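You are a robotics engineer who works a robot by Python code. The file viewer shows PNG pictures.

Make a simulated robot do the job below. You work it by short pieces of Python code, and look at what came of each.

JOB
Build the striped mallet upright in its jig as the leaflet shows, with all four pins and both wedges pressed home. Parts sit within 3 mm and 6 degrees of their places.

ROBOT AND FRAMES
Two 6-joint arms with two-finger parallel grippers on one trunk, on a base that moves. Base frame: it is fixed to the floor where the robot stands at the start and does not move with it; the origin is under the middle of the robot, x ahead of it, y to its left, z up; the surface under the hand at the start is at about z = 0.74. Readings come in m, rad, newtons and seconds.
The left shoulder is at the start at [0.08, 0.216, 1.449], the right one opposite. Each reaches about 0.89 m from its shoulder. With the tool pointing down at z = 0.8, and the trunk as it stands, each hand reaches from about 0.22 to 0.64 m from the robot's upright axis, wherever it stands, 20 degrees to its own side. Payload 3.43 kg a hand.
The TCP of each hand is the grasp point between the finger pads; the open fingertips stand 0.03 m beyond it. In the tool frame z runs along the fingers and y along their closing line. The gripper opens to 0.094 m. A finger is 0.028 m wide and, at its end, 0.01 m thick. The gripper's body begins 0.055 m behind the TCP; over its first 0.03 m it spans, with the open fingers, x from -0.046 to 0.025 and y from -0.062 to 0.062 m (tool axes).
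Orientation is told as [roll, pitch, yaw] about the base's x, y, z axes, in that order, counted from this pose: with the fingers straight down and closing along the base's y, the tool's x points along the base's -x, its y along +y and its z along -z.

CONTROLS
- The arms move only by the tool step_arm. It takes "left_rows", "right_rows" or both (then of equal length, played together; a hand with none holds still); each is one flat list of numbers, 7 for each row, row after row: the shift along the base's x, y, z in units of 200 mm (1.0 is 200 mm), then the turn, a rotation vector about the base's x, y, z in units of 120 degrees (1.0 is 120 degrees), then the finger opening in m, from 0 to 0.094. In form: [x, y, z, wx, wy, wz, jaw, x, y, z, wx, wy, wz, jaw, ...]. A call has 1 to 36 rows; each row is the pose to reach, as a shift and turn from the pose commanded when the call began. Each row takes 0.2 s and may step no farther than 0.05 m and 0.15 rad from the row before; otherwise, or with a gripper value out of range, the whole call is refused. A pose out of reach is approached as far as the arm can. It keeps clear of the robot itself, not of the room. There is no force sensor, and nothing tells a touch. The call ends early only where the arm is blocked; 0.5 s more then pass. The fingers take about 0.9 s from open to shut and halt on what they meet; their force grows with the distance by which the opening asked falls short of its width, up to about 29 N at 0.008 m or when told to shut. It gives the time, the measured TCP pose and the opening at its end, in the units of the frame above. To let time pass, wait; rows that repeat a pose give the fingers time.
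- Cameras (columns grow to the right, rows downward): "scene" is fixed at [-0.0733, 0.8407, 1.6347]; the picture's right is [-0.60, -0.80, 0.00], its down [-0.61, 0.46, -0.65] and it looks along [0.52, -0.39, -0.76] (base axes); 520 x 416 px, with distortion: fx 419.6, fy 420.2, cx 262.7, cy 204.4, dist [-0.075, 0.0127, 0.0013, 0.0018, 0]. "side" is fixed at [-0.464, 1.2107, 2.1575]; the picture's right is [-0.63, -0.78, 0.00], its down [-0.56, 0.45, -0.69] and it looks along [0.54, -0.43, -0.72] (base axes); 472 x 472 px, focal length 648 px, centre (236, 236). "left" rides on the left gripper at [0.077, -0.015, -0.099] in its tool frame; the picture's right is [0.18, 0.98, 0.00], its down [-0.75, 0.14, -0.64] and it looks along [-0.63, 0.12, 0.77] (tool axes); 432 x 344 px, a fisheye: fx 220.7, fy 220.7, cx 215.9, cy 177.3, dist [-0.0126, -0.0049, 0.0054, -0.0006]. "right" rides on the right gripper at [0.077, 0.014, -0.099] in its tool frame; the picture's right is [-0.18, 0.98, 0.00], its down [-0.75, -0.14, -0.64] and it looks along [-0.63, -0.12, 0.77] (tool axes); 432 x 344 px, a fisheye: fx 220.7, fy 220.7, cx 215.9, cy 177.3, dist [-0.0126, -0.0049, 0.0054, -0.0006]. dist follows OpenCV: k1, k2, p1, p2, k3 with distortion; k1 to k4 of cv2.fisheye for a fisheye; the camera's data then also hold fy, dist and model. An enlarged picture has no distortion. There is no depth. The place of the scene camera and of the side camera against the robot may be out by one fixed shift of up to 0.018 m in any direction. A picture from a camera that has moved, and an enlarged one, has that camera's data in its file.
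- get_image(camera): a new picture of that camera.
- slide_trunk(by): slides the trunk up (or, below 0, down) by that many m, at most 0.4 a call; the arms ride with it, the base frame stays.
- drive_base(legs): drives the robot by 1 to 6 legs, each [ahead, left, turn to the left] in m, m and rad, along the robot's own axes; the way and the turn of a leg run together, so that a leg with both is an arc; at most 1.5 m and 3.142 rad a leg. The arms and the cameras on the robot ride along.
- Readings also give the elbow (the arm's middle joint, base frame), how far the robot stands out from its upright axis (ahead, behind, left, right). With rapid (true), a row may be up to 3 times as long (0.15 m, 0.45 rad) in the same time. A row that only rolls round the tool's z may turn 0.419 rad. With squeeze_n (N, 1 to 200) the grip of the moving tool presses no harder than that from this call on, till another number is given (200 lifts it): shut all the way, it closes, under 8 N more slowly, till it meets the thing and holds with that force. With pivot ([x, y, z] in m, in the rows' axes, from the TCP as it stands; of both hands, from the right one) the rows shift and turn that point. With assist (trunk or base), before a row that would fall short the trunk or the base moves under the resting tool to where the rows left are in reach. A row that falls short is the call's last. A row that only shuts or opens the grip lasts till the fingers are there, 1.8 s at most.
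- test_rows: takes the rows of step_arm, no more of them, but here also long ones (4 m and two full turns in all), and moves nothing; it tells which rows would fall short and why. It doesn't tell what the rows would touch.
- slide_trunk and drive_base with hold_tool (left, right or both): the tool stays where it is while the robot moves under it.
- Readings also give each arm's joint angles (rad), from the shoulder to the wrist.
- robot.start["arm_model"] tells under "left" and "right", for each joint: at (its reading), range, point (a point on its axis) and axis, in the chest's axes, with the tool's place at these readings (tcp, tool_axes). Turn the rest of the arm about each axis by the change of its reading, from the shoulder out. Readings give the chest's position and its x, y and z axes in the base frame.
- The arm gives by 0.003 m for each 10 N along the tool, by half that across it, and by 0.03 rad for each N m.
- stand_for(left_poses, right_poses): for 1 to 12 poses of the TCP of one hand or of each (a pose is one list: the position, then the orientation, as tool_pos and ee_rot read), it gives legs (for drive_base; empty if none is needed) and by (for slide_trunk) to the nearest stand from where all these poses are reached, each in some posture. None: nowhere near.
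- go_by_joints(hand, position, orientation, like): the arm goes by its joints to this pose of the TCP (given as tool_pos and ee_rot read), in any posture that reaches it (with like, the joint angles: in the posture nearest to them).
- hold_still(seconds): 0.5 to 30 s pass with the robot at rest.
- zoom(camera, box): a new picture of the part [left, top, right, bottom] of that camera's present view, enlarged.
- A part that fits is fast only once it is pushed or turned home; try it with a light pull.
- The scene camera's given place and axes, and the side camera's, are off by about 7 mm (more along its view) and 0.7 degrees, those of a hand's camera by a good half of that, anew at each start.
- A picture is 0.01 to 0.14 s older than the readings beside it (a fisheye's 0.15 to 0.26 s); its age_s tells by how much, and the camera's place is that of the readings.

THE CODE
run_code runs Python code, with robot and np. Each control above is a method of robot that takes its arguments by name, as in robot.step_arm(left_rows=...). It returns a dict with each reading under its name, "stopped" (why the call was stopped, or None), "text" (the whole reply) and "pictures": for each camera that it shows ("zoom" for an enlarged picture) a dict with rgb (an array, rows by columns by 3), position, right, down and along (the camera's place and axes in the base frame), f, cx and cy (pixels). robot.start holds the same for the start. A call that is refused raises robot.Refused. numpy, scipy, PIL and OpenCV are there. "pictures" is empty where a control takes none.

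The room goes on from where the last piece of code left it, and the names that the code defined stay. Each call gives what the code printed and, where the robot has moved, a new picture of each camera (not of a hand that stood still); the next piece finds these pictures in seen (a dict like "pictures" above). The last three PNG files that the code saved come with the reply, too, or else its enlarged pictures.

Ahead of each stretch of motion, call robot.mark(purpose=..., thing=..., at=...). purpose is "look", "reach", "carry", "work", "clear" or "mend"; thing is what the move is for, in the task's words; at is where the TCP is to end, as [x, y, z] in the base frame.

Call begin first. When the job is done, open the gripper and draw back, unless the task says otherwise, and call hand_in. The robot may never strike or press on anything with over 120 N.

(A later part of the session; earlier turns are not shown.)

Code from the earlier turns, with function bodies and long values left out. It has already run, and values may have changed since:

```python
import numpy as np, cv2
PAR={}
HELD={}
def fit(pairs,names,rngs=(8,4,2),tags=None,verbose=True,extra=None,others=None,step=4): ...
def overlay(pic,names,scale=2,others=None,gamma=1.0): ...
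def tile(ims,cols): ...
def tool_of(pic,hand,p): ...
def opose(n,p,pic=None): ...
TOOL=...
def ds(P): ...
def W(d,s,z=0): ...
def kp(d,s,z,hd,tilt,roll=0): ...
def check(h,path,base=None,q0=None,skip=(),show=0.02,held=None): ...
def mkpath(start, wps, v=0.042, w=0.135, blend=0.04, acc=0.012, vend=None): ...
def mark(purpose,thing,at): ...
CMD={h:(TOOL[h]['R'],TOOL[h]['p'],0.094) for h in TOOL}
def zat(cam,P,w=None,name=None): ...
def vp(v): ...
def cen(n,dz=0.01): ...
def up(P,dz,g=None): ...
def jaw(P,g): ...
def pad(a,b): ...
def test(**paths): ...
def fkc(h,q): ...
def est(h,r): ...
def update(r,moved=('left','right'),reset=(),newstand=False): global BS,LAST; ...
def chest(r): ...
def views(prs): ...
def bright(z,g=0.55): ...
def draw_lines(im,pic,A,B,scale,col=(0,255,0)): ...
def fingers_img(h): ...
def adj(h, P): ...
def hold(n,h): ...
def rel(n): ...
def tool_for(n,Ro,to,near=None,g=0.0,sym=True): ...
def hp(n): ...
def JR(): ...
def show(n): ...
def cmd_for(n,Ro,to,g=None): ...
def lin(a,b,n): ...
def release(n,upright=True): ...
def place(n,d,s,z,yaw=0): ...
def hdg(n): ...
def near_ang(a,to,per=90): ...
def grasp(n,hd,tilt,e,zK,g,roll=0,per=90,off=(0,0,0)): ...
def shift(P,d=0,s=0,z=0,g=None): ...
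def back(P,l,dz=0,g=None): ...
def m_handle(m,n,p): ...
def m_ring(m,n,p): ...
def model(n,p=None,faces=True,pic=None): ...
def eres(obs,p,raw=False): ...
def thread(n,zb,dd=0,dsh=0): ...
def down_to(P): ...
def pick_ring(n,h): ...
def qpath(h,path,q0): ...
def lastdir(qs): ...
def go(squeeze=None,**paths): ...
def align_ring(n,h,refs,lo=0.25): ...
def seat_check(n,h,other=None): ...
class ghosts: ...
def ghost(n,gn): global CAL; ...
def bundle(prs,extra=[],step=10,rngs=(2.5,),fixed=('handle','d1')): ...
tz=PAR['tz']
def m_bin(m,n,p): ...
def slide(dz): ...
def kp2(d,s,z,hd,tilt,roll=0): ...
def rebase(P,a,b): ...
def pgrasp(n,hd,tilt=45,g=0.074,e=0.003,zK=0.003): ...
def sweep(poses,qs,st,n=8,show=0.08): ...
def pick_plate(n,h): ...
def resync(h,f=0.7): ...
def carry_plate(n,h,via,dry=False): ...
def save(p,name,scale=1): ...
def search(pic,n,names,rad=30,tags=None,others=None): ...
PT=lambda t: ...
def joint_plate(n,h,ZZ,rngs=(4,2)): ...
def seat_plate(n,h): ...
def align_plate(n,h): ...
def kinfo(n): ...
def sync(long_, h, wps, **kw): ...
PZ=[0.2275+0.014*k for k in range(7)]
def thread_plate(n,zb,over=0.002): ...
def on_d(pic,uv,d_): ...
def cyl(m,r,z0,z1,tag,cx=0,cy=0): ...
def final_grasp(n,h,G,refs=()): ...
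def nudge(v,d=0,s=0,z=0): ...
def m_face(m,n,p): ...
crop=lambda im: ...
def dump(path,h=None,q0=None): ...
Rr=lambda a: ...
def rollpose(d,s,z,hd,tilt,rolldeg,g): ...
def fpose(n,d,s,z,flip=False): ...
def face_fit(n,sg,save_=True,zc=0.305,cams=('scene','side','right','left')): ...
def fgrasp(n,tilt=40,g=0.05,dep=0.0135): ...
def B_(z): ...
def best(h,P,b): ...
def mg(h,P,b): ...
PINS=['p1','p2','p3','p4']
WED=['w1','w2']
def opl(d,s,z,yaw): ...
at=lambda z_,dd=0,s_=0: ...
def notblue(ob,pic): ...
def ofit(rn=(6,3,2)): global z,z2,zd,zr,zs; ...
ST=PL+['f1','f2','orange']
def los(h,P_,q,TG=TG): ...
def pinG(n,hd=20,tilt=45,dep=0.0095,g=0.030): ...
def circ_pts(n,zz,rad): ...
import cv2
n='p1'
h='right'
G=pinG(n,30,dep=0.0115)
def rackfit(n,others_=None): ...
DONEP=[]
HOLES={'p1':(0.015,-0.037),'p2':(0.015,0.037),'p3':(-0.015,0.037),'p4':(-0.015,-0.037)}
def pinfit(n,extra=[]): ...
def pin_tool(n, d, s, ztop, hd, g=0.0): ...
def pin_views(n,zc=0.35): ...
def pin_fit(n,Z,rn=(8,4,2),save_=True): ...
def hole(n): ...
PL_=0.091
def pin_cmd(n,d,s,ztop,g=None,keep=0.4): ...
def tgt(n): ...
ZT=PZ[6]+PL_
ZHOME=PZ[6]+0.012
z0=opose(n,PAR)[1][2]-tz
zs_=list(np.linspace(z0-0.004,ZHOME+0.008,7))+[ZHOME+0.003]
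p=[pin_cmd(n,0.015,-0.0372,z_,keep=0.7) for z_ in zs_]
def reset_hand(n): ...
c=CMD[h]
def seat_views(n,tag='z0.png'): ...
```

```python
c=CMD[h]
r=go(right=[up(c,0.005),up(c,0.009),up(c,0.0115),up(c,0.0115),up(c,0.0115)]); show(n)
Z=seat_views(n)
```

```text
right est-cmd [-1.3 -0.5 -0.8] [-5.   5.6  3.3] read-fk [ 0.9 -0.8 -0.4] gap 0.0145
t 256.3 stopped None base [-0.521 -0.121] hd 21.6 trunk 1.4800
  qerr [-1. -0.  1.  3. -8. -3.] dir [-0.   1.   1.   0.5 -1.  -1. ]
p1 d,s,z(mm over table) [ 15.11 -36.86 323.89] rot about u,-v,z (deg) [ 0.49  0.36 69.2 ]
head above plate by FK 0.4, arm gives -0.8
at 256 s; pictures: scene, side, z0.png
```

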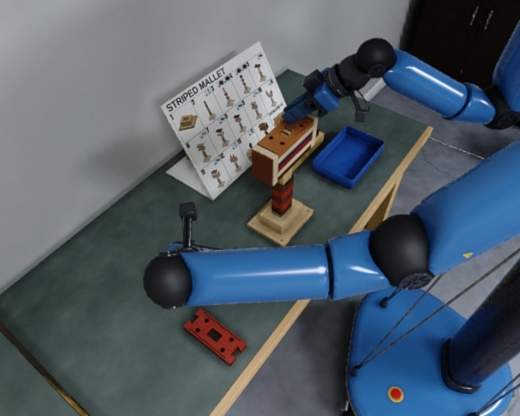

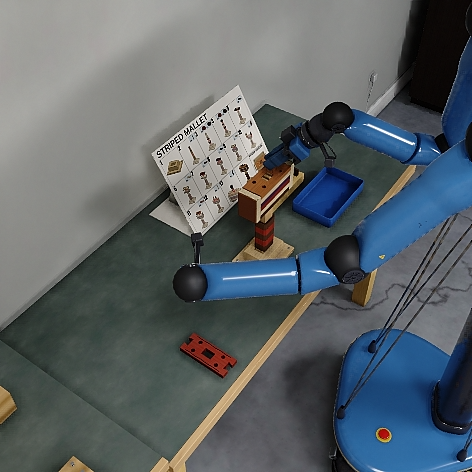

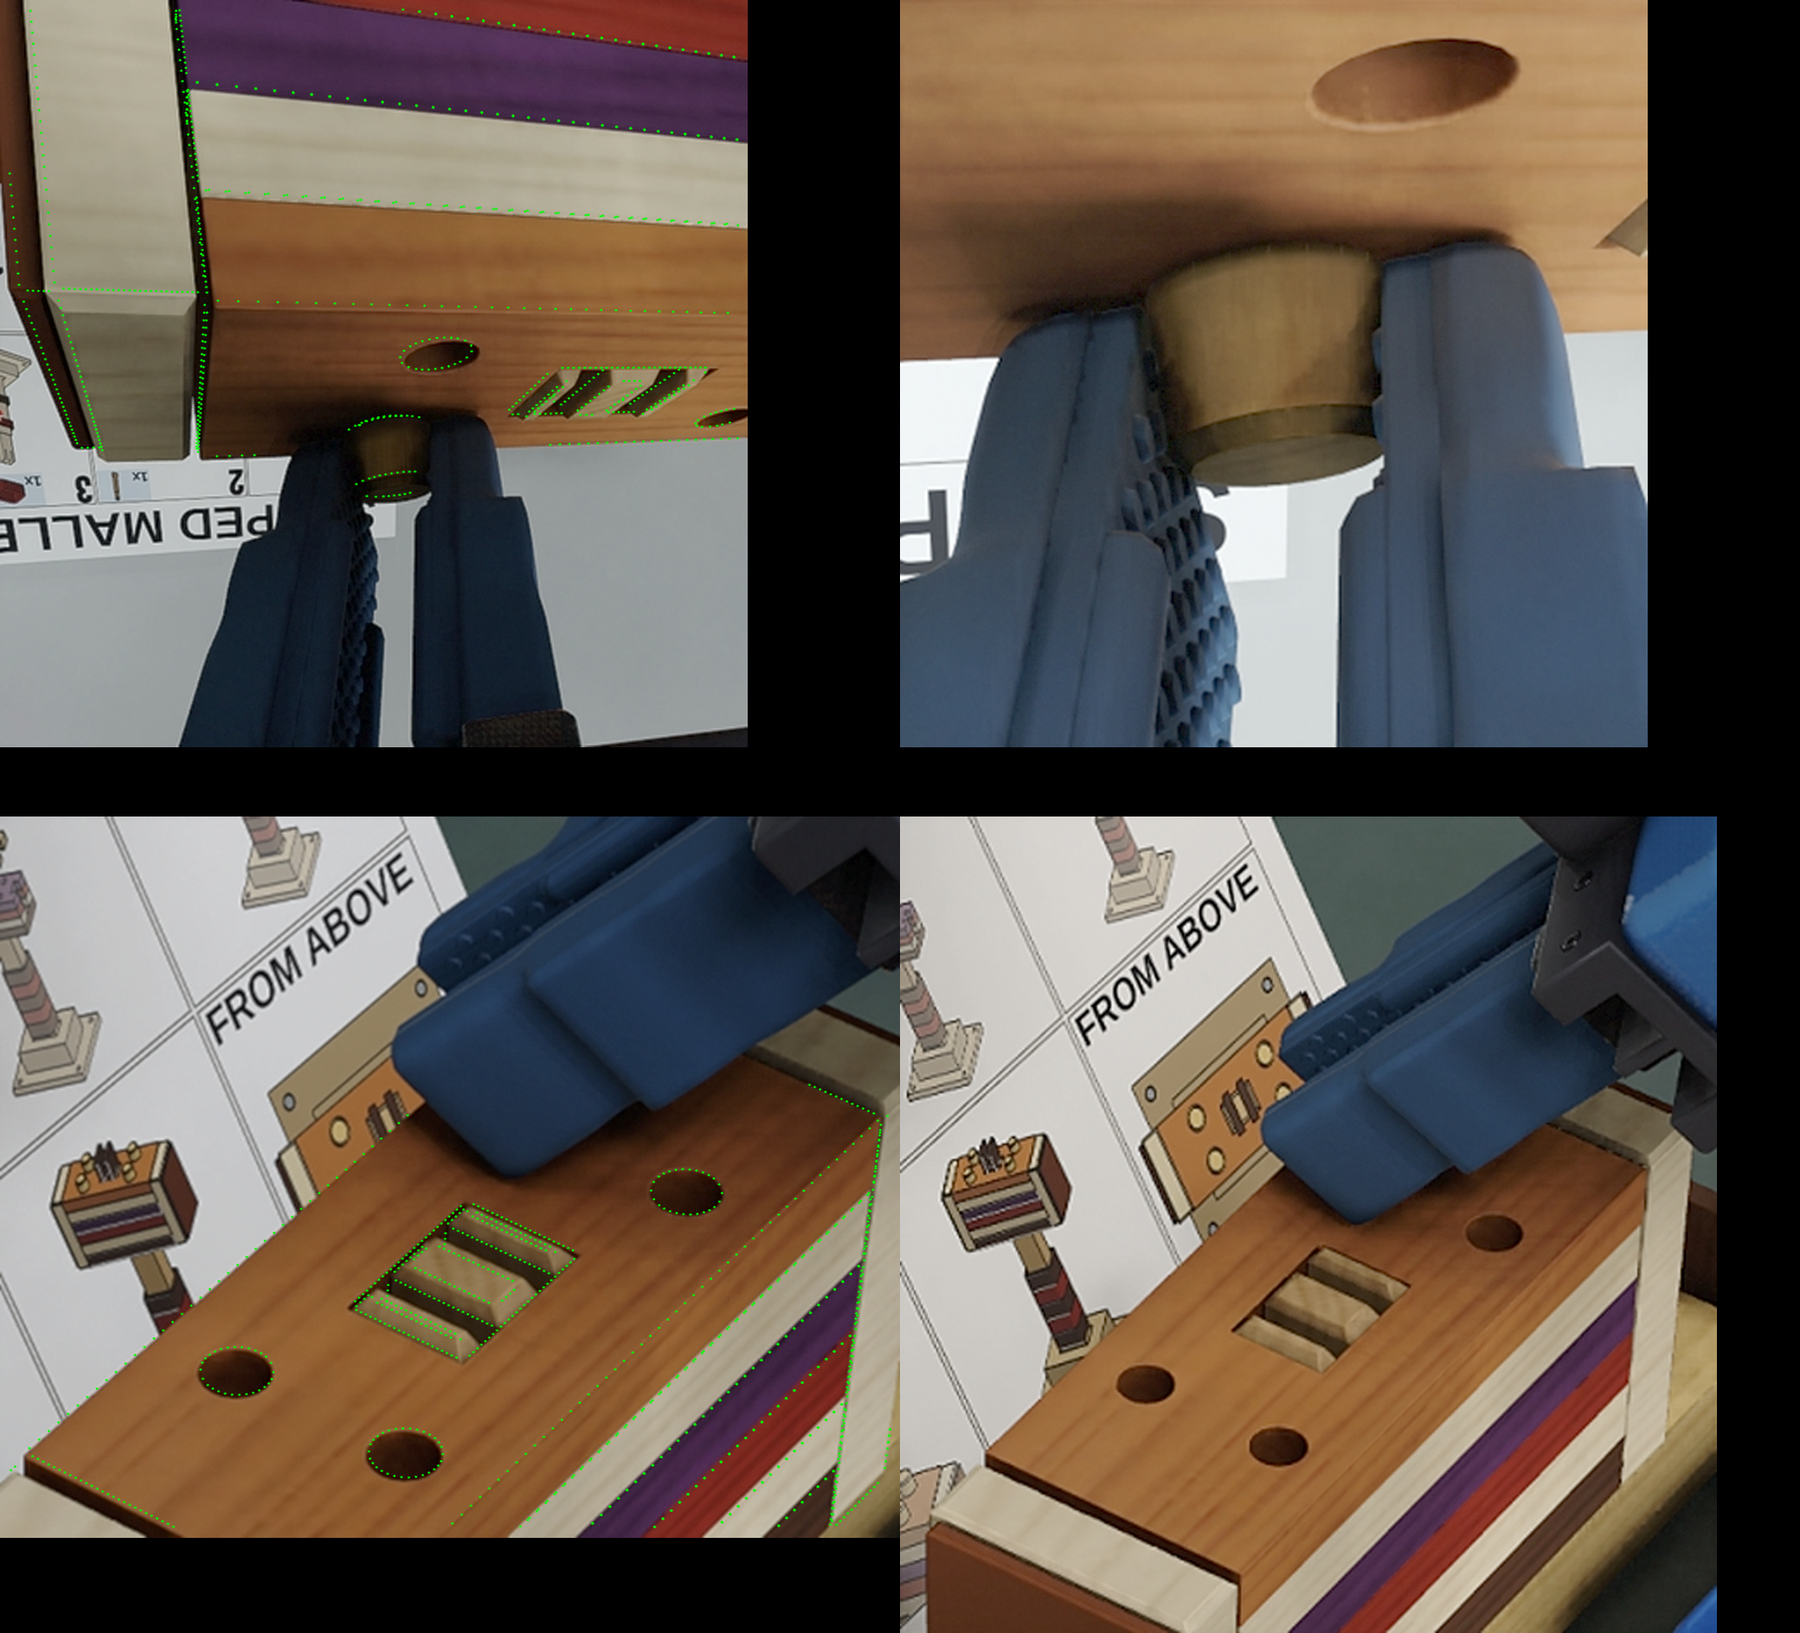

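```python
def next_pin(done,nxt,hd):
    global n,G
    c=CMD['right']; o=up(c,-0.001,0.030)
    HELD.clear(); place(done,*HOLES[done],ZHOME); DONEP.append(done)
    G=pinG(nxt,hd,dep=0.0115); HV=up(G,0.026); sP=ds(opose(nxt,PAR)[1])[1]
    w1_=shift(o,d=-0.004,z=0.026)
    w2_=jaw(kp(0.035,-0.125,tz+0.345,hd,45),0.030); w3_=jaw(kp(0.085,min(sP,-0.17)-0.005,tz+0.22,hd,45),0.030)
    p=mkpath(o,[w1_,w2_,w3_,up(G,0.05),HV],blend=0.04,vend=(0.008,0.007)); check('right',p,show=0.035)
    return o,p,HV
o,p,HV=next_pin('p1','p2',25); show('p1'); dump(p,'right')
```

```text
right rows 12 unreach [] margin 0.31  dq 0.15 | p1:tip 5@0, handle2:tip 11@0, orange:tip 11@0, f2:tip 13@0, p2:tip 16@11, p3:tip 19@11, cream2:tip 25@0
p1 d,s,z(mm over table) [ 15.  -37.  323.5] rot about u,-v,z (deg) [0. 0. 0.]
0 [ 0.004 -0.042  1.095] hd 25 tilt 45 xz -0.71 0.03 [-0.29 -0.07  0.    2.16 -0.17 -1.32  0.21] 0.41
1 [ 0.005 -0.057  1.111] hd 25 tilt 45 xz -0.71 0.03 [-0.25 -0.07  0.    2.21 -0.14 -1.37  0.16] 0.35
2 [ 0.014 -0.091  1.114] hd 25 tilt 45 xz -0.71 0.03 [-0.13 -0.1   0.    2.25 -0.05 -1.37  0.06] 0.32
3 [ 0.026 -0.129  1.111] hd 25 tilt 45 xz -0.71 0.03 [ 0.   -0.12  0.    2.26  0.05 -1.36 -0.06] 0.31
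4 [ 0.04  -0.148  1.079] hd 25 tilt 45 xz -0.71 0.03 [ 0.08 -0.14  0.    2.17  0.11 -1.25 -0.14] 0.4
5 [ 0.054 -0.164  1.045] hd 25 tilt 45 xz -0.71 0.03 [ 0.15 -0.14  0.    2.06  0.16 -1.15 -0.22] 0.51
6 [ 0.067 -0.181  1.011] hd 25 tilt 45 xz -0.71 0.03 [ 0.21 -0.13  0.    1.94  0.22 -1.06 -0.31] 0.63
7 [ 0.078 -0.188  0.973] hd 25 tilt 45 xz -0.71 0.03 [ 0.24 -0.11  0.    1.8   0.26 -0.95 -0.37] 0.76
8 [ 0.085 -0.186  0.934] hd 25 tilt 45 xz -0.71 0.03 [ 0.24 -0.08  0.    1.65  0.28 -0.83 -0.41] 0.91
9 [ 0.089 -0.185  0.905] hd 25 tilt 45 xz -0.71 0.03 [ 0.24 -0.06  0.    1.54  0.31 -0.74 -0.44] 1.03
10 [ 0.09  -0.185  0.89 ] hd 25 tilt 45 xz -0.71 0.03 [ 0.23 -0.05  0.    1.48  0.33 -0.69 -0.47] 1.09
11 [ 0.09  -0.185  0.884] hd 25 tilt 45 xz -0.71 0.03 [ 0.23 -0.04  0.    1.45  0.34 -0.67 -0.48] 1.11
at 256 s; pictures: none, as the robot has not moved
```

```python
def leave_to(o,G,hd,sP,g=0.030,dzH=0.026):
    HV=up(G,dzH); o2=up(o,0.016)
    w2_=jaw(kp(0.035,-0.125,tz+0.35,hd,45),g); w3_=jaw(kp(0.085,min(sP,-0.17)-0.003,tz+0.22,hd,45),g)
    p=[up(o,0.006),o2]+mkpath(o2,[shift(o,d=-0.002,s=-0.008,z=0.032),w2_,w3_,up(G,0.05),HV],blend=0.04,acc=0.016,vend=(0.008,0.007))
    check('right',p,show=0.035); return p,HV
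p,HV=leave_to(o,G,25,-0.18); print(len(p)); print([np.round(ds(x[1]),3) for x in p[:5]])
mark('clear','first pin',o[1]); r=go(right=[o])
mark('reach','second pin',HV[1]); r=go(right=p+[p[-1]]*2)
n='p2'
def hover_pin(n):
    za,zb=rackfit(n)
    fit([(za,n),(zb,n)],[n+'.x',n+'.y',n+'.z'],rngs=(3,2),others=[x for x in PINS if x not in DONEP]+WED+['rack'],verbose=False); show(n)
    zs=zat('scene',W(0,0,tz+0.29),85); zd=zat('side',W(0,0,tz+0.29),80)
    save(tile([overlay(z_,ST+['handle']+DONEP,2,gamma=0.8) for z_ in (zs,zd)]+[overlay(z_,[x for x in PINS if x not in DONEP]+['rack'],2,gamma=0.8) for z_ in (za,zb)],2),'z0.png')
    return zs,zd
zs,zd=hover_pin(n)
```

```text
right rows 13 unreach [] margin 0.29  dq 0.15 | p1:tip 4@0, handle2:tip 6@0, orange:tip 7@0, f2:tip 8@0, p2:tip 16@12, p3:tip 19@12, cream2:tip 21@0, purple:tip 35@0
13
[array([ 0.005, -0.042,  1.091]), array([ 0.005, -0.042,  1.101]), array([ 0.005, -0.05 ,  1.111]), array([ 0.011, -0.079,  1.119]), array([ 0.022, -0.118,  1.121])]
right est-cmd [-1.2 -0.9  0.8] [3.2 0.4 2.8] read-fk [-0.5 -0.2 -0.8] gap 0.0305
t 257.2 stopped None base [-0.521 -0.121] hd 21.6 trunk 1.4800
  qerr [ 1. -4.  7.  3.  1. -1.] dir [ 0.  -0.3 -0.6 -0.   0.8  0.1]
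right est-cmd [-2.3  2.4  3. ] [ 0.3 -2.3  4.3] read-fk [-0.3  0.3 -1.4] gap 0.0305
t 260.3 stopped None base [-0.521 -0.121] hd 21.6 trunk 1.4800
  qerr [-8. -6. 16. -8. -6. 10.] dir [ 0.6  1.  -1.   1.   1.  -1. ]
right104.t0=0.51(0.09) right104.t1=-0.88(0.06) right104.t2=-0.01(0.04) right104.r0=-0.04(0.45) right104.r1=1.15(0.54) right104.r2=-0.72(0.67)
right/rack 98/99 med 0.28; right/p2 117/117 med 0.27; right/p3 125/125 med 0.84; right/p2 145/156 med 0.41
K rel pin top: fwd -0.3 side 2.3 z 17.5
p2 d,s,z(mm over table) [ 100.34 -179.63   96.85] rot about u,-v,z (deg) [-0.01  0.22 73.99]
at 260 s; pictures: scene, right, side, z0.png
```

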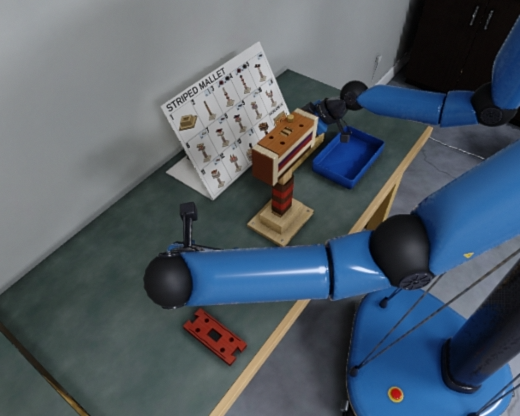

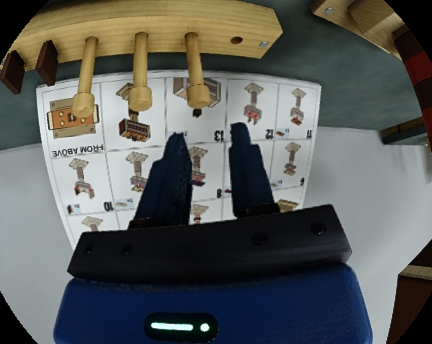

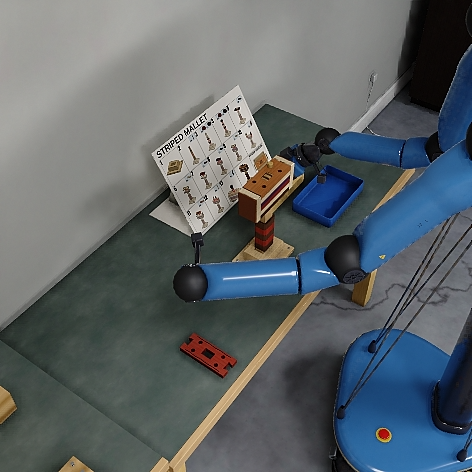

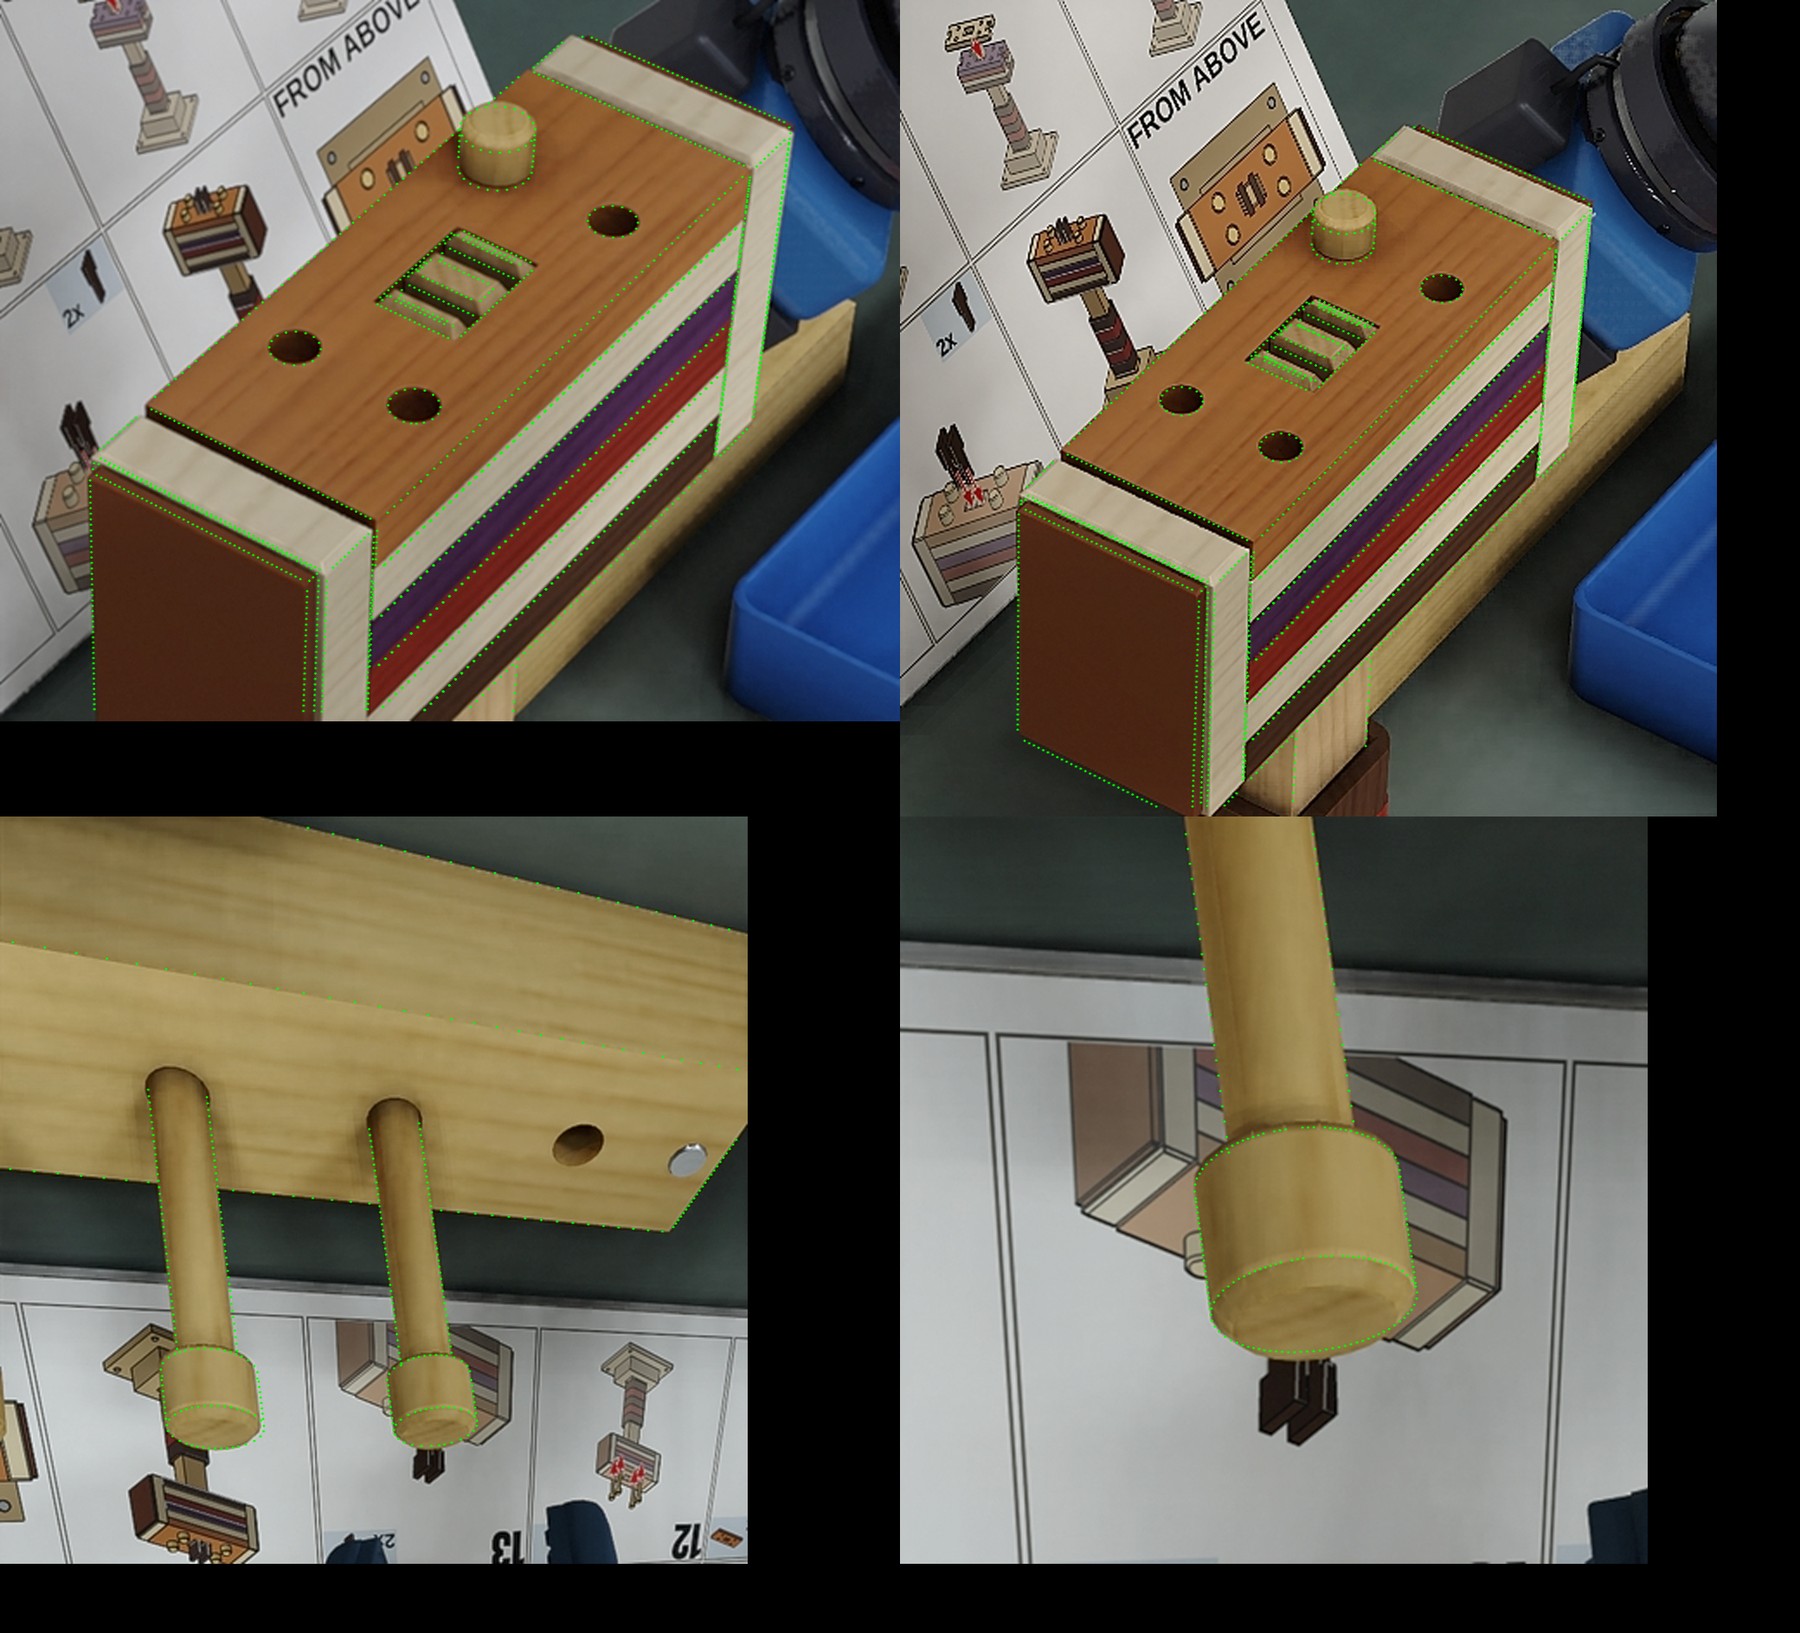

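```python
fit([(zs,'p1'),(zd,'p1')],['p1.x','p1.y','p1.z'],rngs=(3,2),others=ST+DONEP,verbose=False); show('p1'); place('p1',*HOLES['p1'],ZHOME)
def grip_obj(n,G,keep=0.6,tol=0.0012):
    h='right'; bias=tool_of({'tool':TOOL},h,PAR)[1]-TOOL[h]['p']; e=TOOL[h]['p']-CMD[h][1]
    G2=(G[0],G[1]-bias-keep*e,G[2]); pg=mkpath(CMD[h],[G2],vend=(0.008,0.005))
    go(right=pg); err=TOOL[h]['p']+bias-G[1]; print('grasp err',np.round(err*1000,1))
    if np.linalg.norm(err)>tol:
        c=CMD[h]; G3=(c[0],c[1]-0.8*err,c[2]); return go(right=[G3,jaw(G3,0.0)])
    return go(right=[jaw(CMD[h],0.0)])
G=pinG(n,25,dep=0.0115)
mark('reach','second pin',G[1])
r=grip_obj(n,G)
za,zb=rackfit(n)
save(tile([overlay(z_,[x for x in PINS if x not in DONEP]+['rack'],2,gamma=0.7) for z_ in (za,zb)],2),'z0.png')
```

```text
p1 d,s,z(mm over table) [ 17.11 -40.66 321.32] rot about u,-v,z (deg) [0. 0. 0.]
right est-cmd [-0.7  0.5  1.6] [ 0.2 -2.4  3.1] read-fk [ 0.7  0.2 -0.7] gap 0.0305
t 261.4 stopped None base [-0.521 -0.121] hd 21.6 trunk 1.4800
  qerr [-1. -4. 10. -1. -3. -0.] dir [ 0.6  1.  -1.   1.   1.  -1. ]
grasp err [ 0.7 -0.9 -0.2]
right est-cmd [-0.1  0.8  1.6] [ 0.2 -2.4  3.1] read-fk [ 0.3  0.1 -1. ] gap 0.0144
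t 262.4 stopped None base [-0.521 -0.121] hd 21.6 trunk 1.4800
  qerr [-1. -2.  8. -1. -3. -0.] dir [ 0. -0.  0.  0. -0. -0.]
right106.t0=-0.65(0.07) right106.t1=-0.43(0.04) right106.t2=0.27(0.02) right106.r0=-2.19(0.46) right106.r1=-2.56(0.64) right106.r2=-1.49(0.74)
right/rack 65/65 med 0.21; right/p2 102/104 med 0.25; right/p3 138/144 med 0.61; right/p2 81/81 med 0.43
K rel pin top: fwd 0.0 side -0.4 z -11.4
at 262 s; pictures: scene, right, side, z0.png
```

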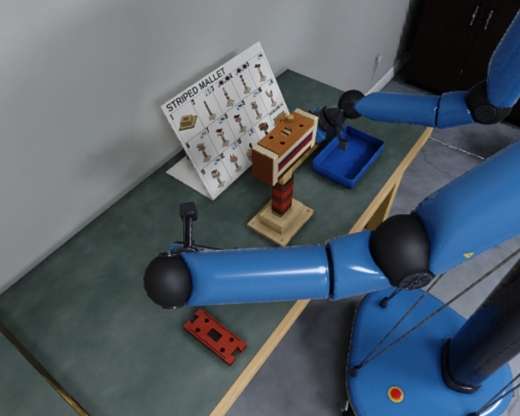

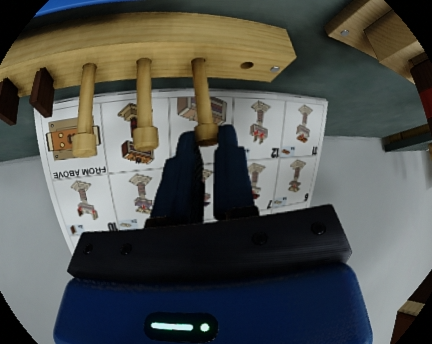

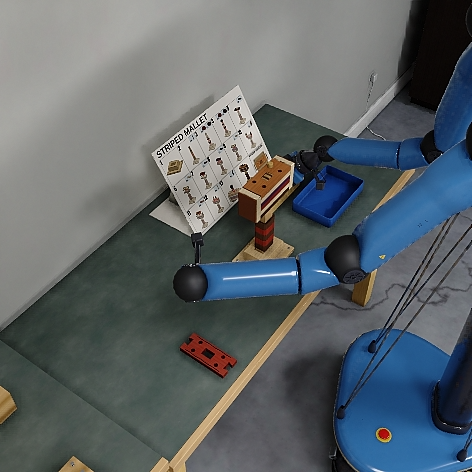

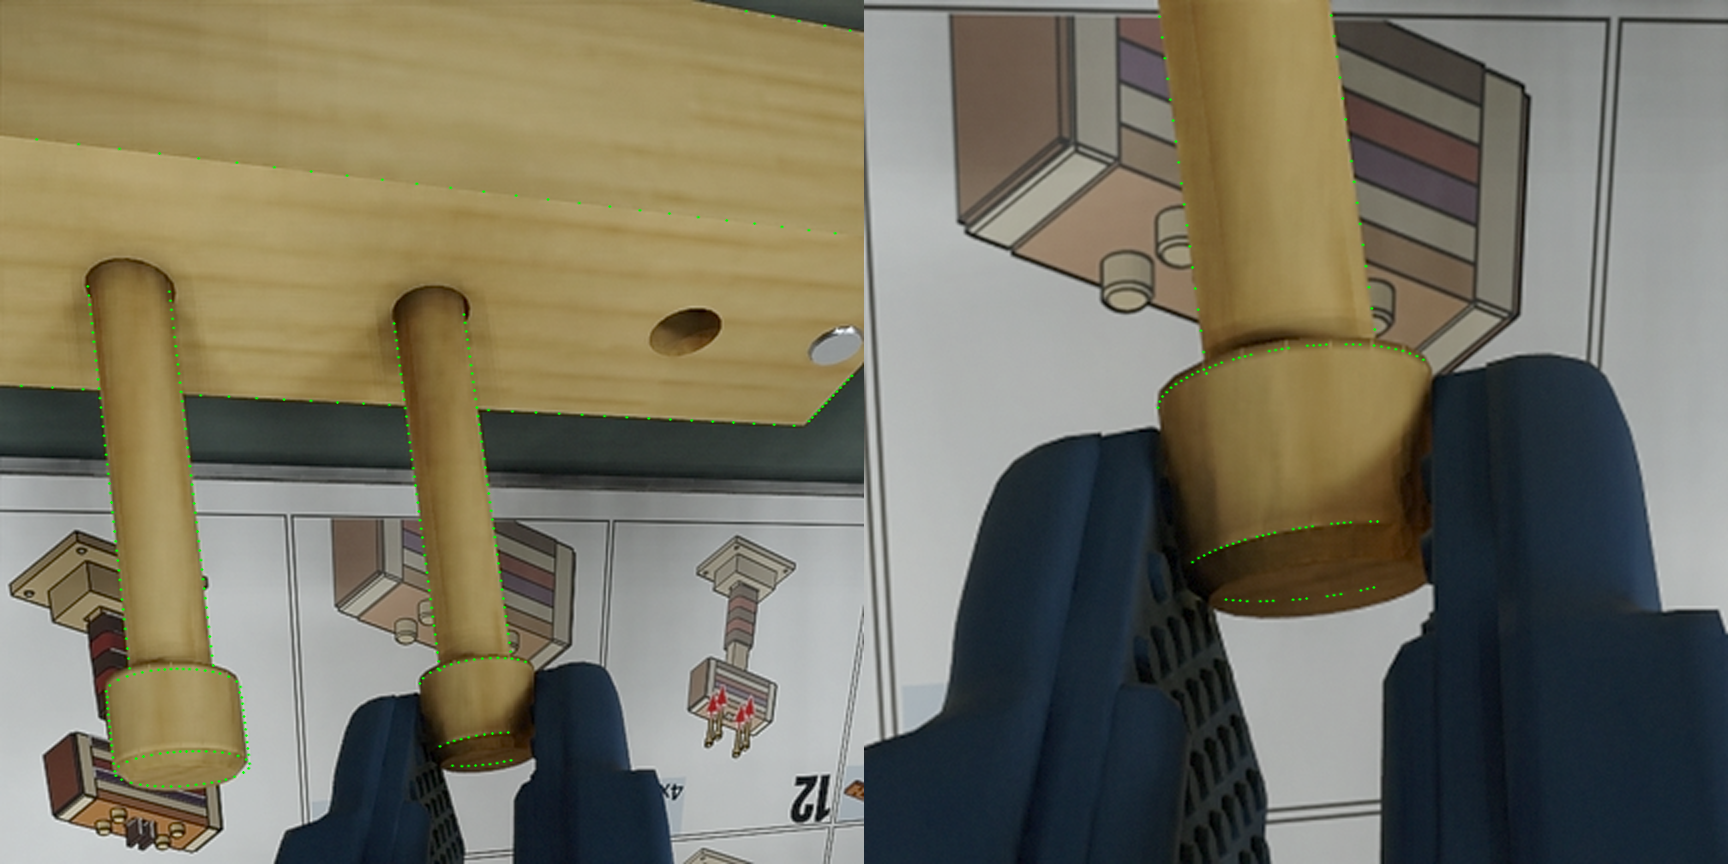

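```python
def carry_pin(n,hd=25,dry=False):
    h='right'
    if n not in HELD: hold(n,h)
    c=CMD[h]; hd_,hs_=HOLES[n]; sP=ds(opose(n,PAR)[1])[1]; ZHV=PZ[6]+PL_+0.007
    HOV=pin_tool(n,hd_,hs_,ZHV,hd); c2=up(c,0.028)
    via=[up(c,0.05),pin_tool(n,0.085,min(-0.152,sP+0.01),0.25,hd),pin_tool(n,0.05,-0.135,0.425,hd),pin_tool(n,hd_+0.002,hs_-0.014,0.432,hd),up(HOV,0.010)]
    p=[up(c,0.004),up(c,0.014),c2]+mkpath(c2,via+[HOV],blend=0.03,acc=0.02,vend=(0.004,0.005)); check(h,p,show=0.02)
    if dry: return p
    mark('carry',NAME[n],pin_tool(n,hd_,hs_,ZHOME,hd)[1])
    go(right=p+[p[-1]]*2); show(n)
NAME={'p1':'first pin','p2':'second pin','p3':'third pin','p4':'fourth pin','w1':'first wedge','w2':'second wedge'}
p=carry_pin(n,dry=True); print(len(p)); print([np.round(ds(x[1]+x[0]@rel(n)[1])-[0,0,tz+PL_],3).tolist() for x in p])
```

```text
right rows 17 unreach [] margin 0.21  dq 0.15 | rack:held -13@0, orange:held 10@16, table:held 11@0, p3:fing 13@0, f1:held 16@16, handle2:held 17@16
17
[[0.101, -0.18, 0.008], [0.101, -0.18, 0.018], [0.101, -0.18, 0.032], [0.101, -0.18, 0.048], [0.096, -0.177, 0.083], [0.09, -0.173, 0.124], [0.084, -0.168, 0.164], [0.076, -0.161, 0.204], [0.068, -0.153, 0.243], [0.06, -0.145, 0.283], [0.052, -0.137, 0.322], [0.043, -0.103, 0.335], [0.035, -0.063, 0.337], [0.026, -0.022, 0.339], [0.018, 0.017, 0.34], [0.015, 0.037, 0.324], [0.015, 0.037, 0.318]]
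at 262 s; pictures: none, as the robot has not moved
```

```python
carry_pin(n)
def pin_meas(n,rn=(8,4,2)):
    Z=pin_views(n); Z['head']=zat('right',opose(n,PAR)[1]+[0,0,-0.008],72)
    NM=ST+['handle']+DONEP+[n]
    fit([(Z['scene'],'orange'),(Z['side'],'orange'),(Z['scene2'],'orange'),(Z['side2'],'orange')],['orange.x','orange.y'],rngs=(3,2),others=NM,verbose=False); show('orange')
    pin_fit(n,Z,rn=rn); return Z
Z=pin_meas(n)
```

```text
right rows 17 unreach [] margin 0.21  dq 0.15 | rack:held -13@0, orange:held 10@16, table:held 11@0, p3:fing 13@0, f1:held 16@16, handle2:held 17@16
right est-cmd [-0.  -0.   2.4] [-0.2 -1.3  3.2] read-fk [-0.6 -0.5 -0.7] gap 0.0144
t 266.5 stopped None base [-0.521 -0.121] hd 21.6 trunk 1.4800
  qerr [ 1.  4.  4.  1. -5. -5.] dir [-1. -1. -1. -1.  1.  1.]
p2 d,s,z(mm over table) [ 15.    37.   411.86] rot about u,-v,z (deg) [-0.04  0.07 74.09]
orange d,s,z(mm over table) [  0.27  -0.66 297.5 ] rot about u,-v,z (deg) [0. 0. 0.]
p2 d,s,z(mm over table) [ 15.05  36.19 411.86] rot about u,-v,z (deg) [-0.1   0.14 74.18]
p2 d,s,z(mm over table) [ 14.81  36.   411.54] rot about u,-v,z (deg) [-0.61  0.32 74.  ]
tip - hole (d,s) mm [ 0.54 -0.18] tip above plate 9.0  top - hole [-0.46 -0.34]
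K depth below top 11.1
at 267 s; pictures: scene, right, side, z0.png
```

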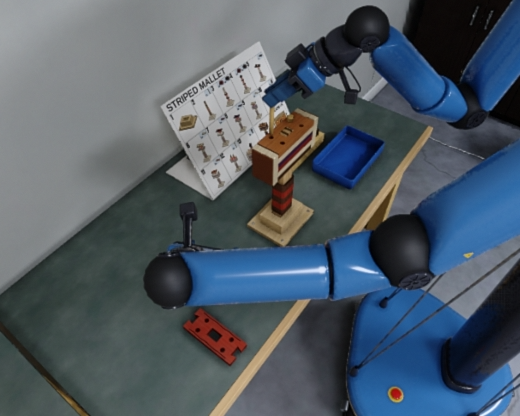

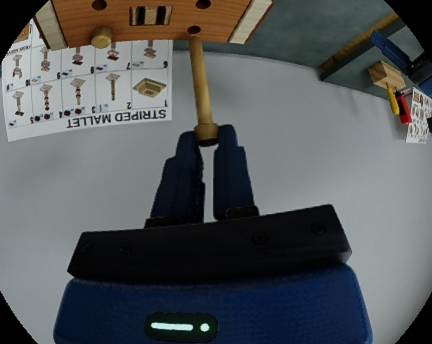

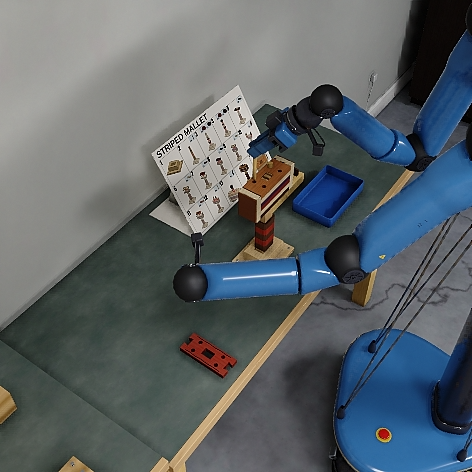

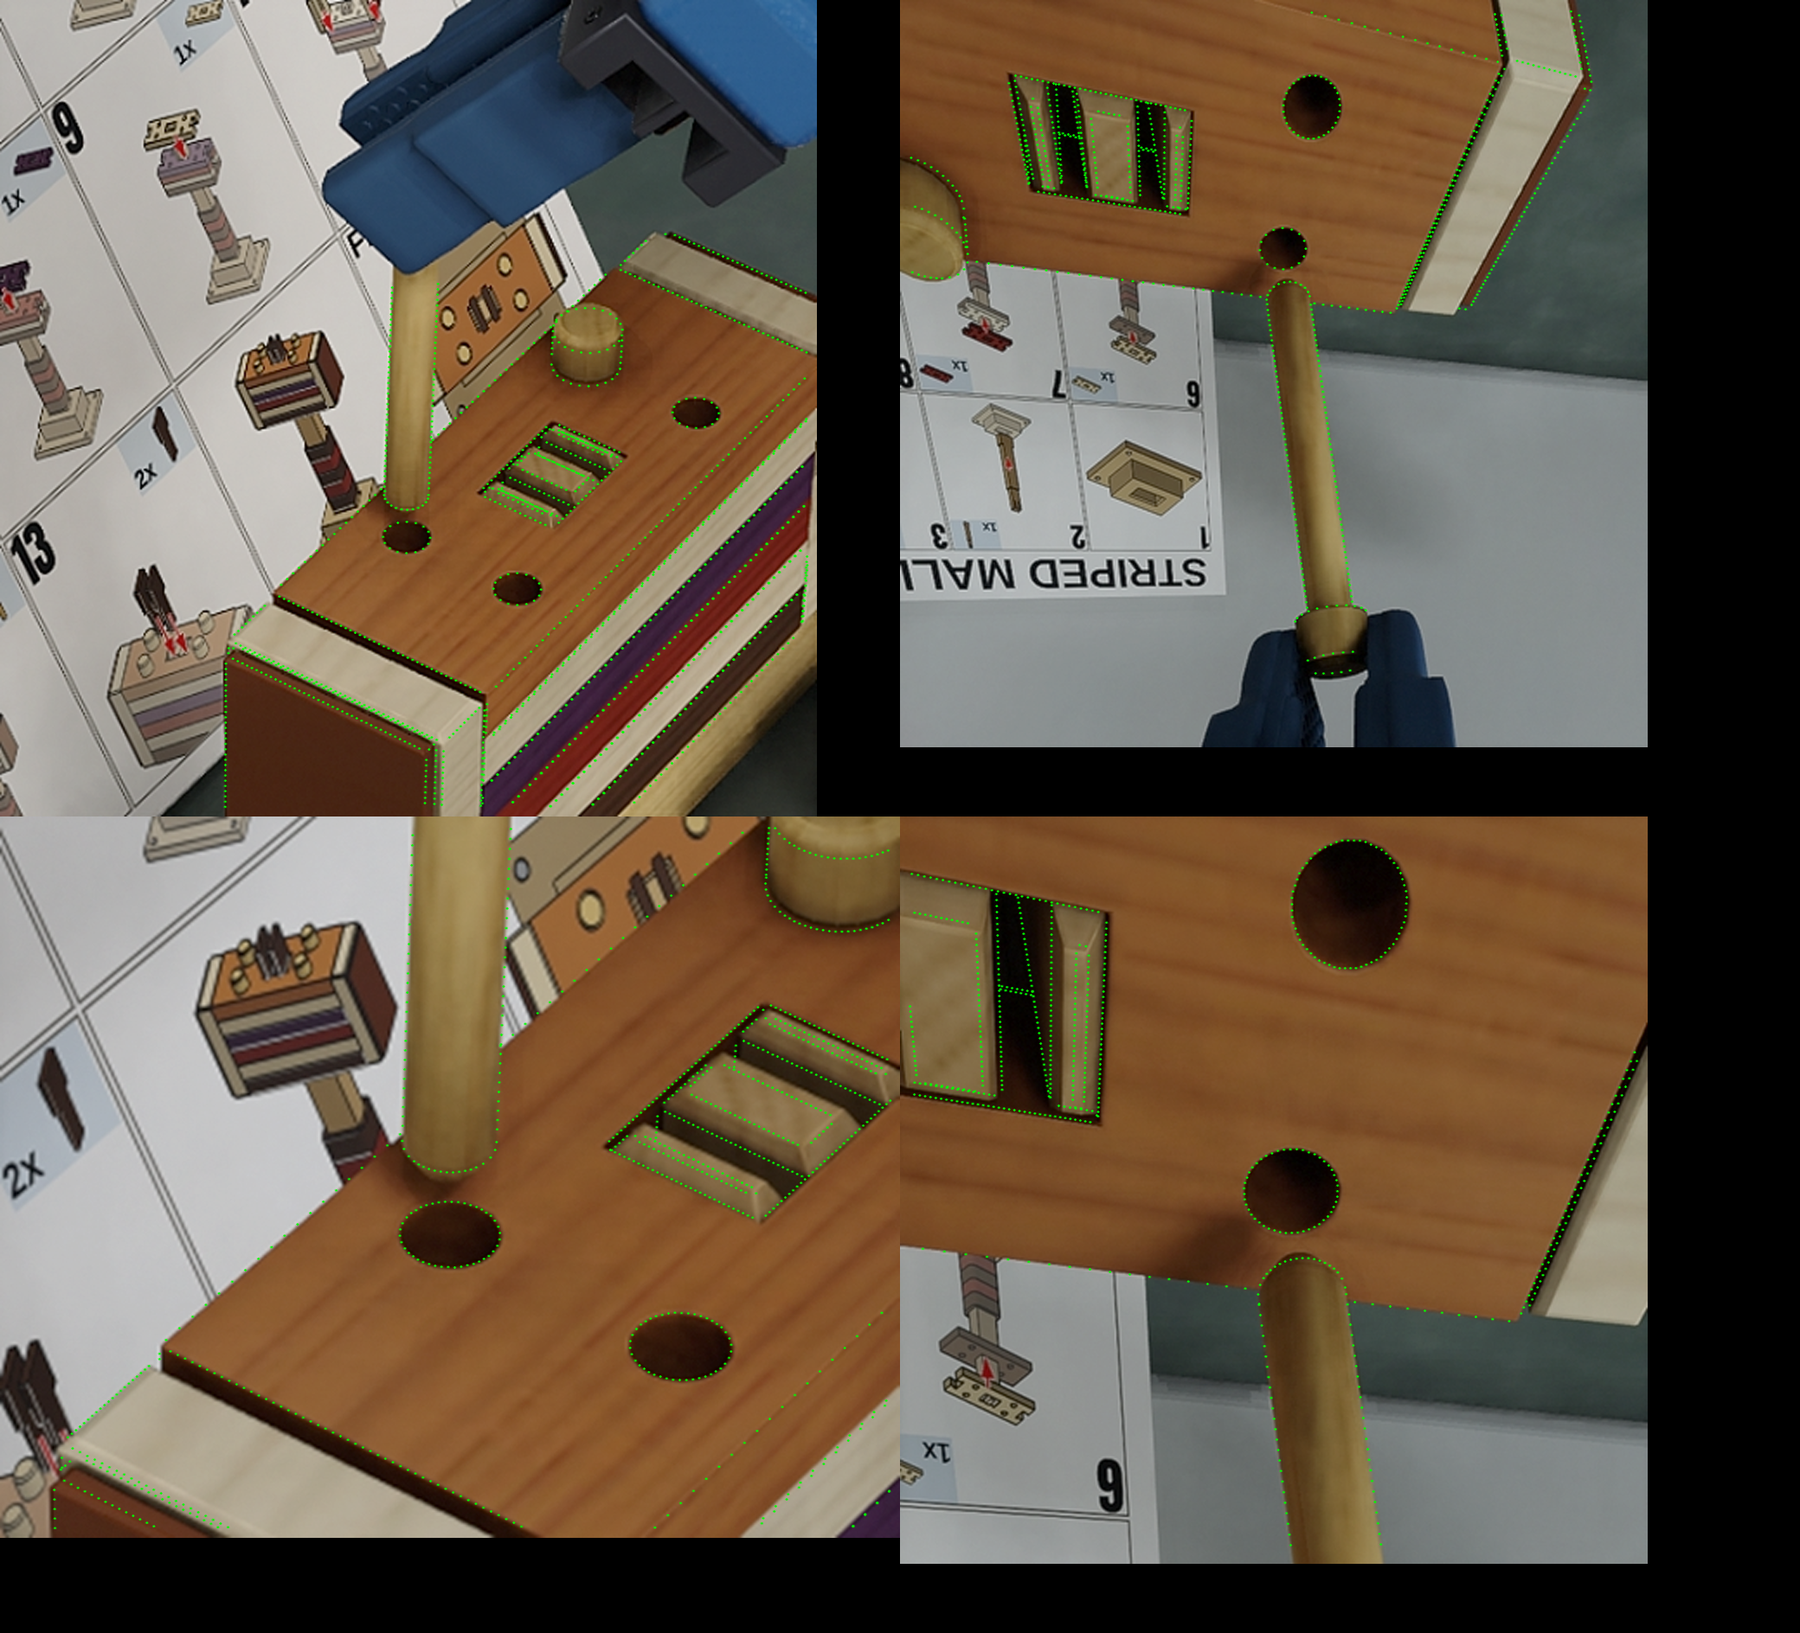

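```python
def insert_pin(n):
    h='right'; T=tgt(n); bias=None
    p1_=[pin_cmd(n,*T,ZT+z_,keep=0.5) for z_ in (0.006,0.002,-0.001,-0.005,-0.011)]
    p2_=[pin_cmd(n,*T,z_,keep=0.5) for z_ in list(np.linspace(ZT-0.019,ZHOME+0.014,5))+[ZHOME+0.009]]
    mark('work',NAME[n],pin_cmd(n,*T,ZHOME)[1])
    r=go(right=p1_); give=TOOL[h]['p'][2]-CMD[h][1][2]
    if r['stopped'] or give>0.004: print('HELD UP'); return False
    r=go(right=p2_); show(n); return True
ok=insert_pin(n)
Z=seat_views(n)
```

```text
right est-cmd [ 0.1 -1.  -0.7] [0.2 1.6 3. ] read-fk [ 0.4  0.3 -0.4] gap 0.0144
t 268.0 stopped None base [-0.521 -0.121] hd 21.6 trunk 1.4800
  qerr [ 3. -3.  3.  5.  1. -3.] dir [ 0.7 -1.  -1.   0.9  1.   1. ]
right est-cmd [0.  0.7 4.7] [ 9.5 -7.5  3.3] read-fk [-1.4 -1.6 -1.5] gap 0.0143
t 269.5 stopped None base [-0.521 -0.121] hd 21.6 trunk 1.4800
  qerr [-0.  2.  9.  0.  2. -3.] dir [ 0. -1. -1. -1.  1.  1.]
p2 d,s,z(mm over table) [ 15.57  38.26 336.11] rot about u,-v,z (deg) [-0.61 -0.13 73.93]
head above plate by FK 12.6, arm gives 4.7
at 270 s; pictures: scene, right, side, z0.png
```

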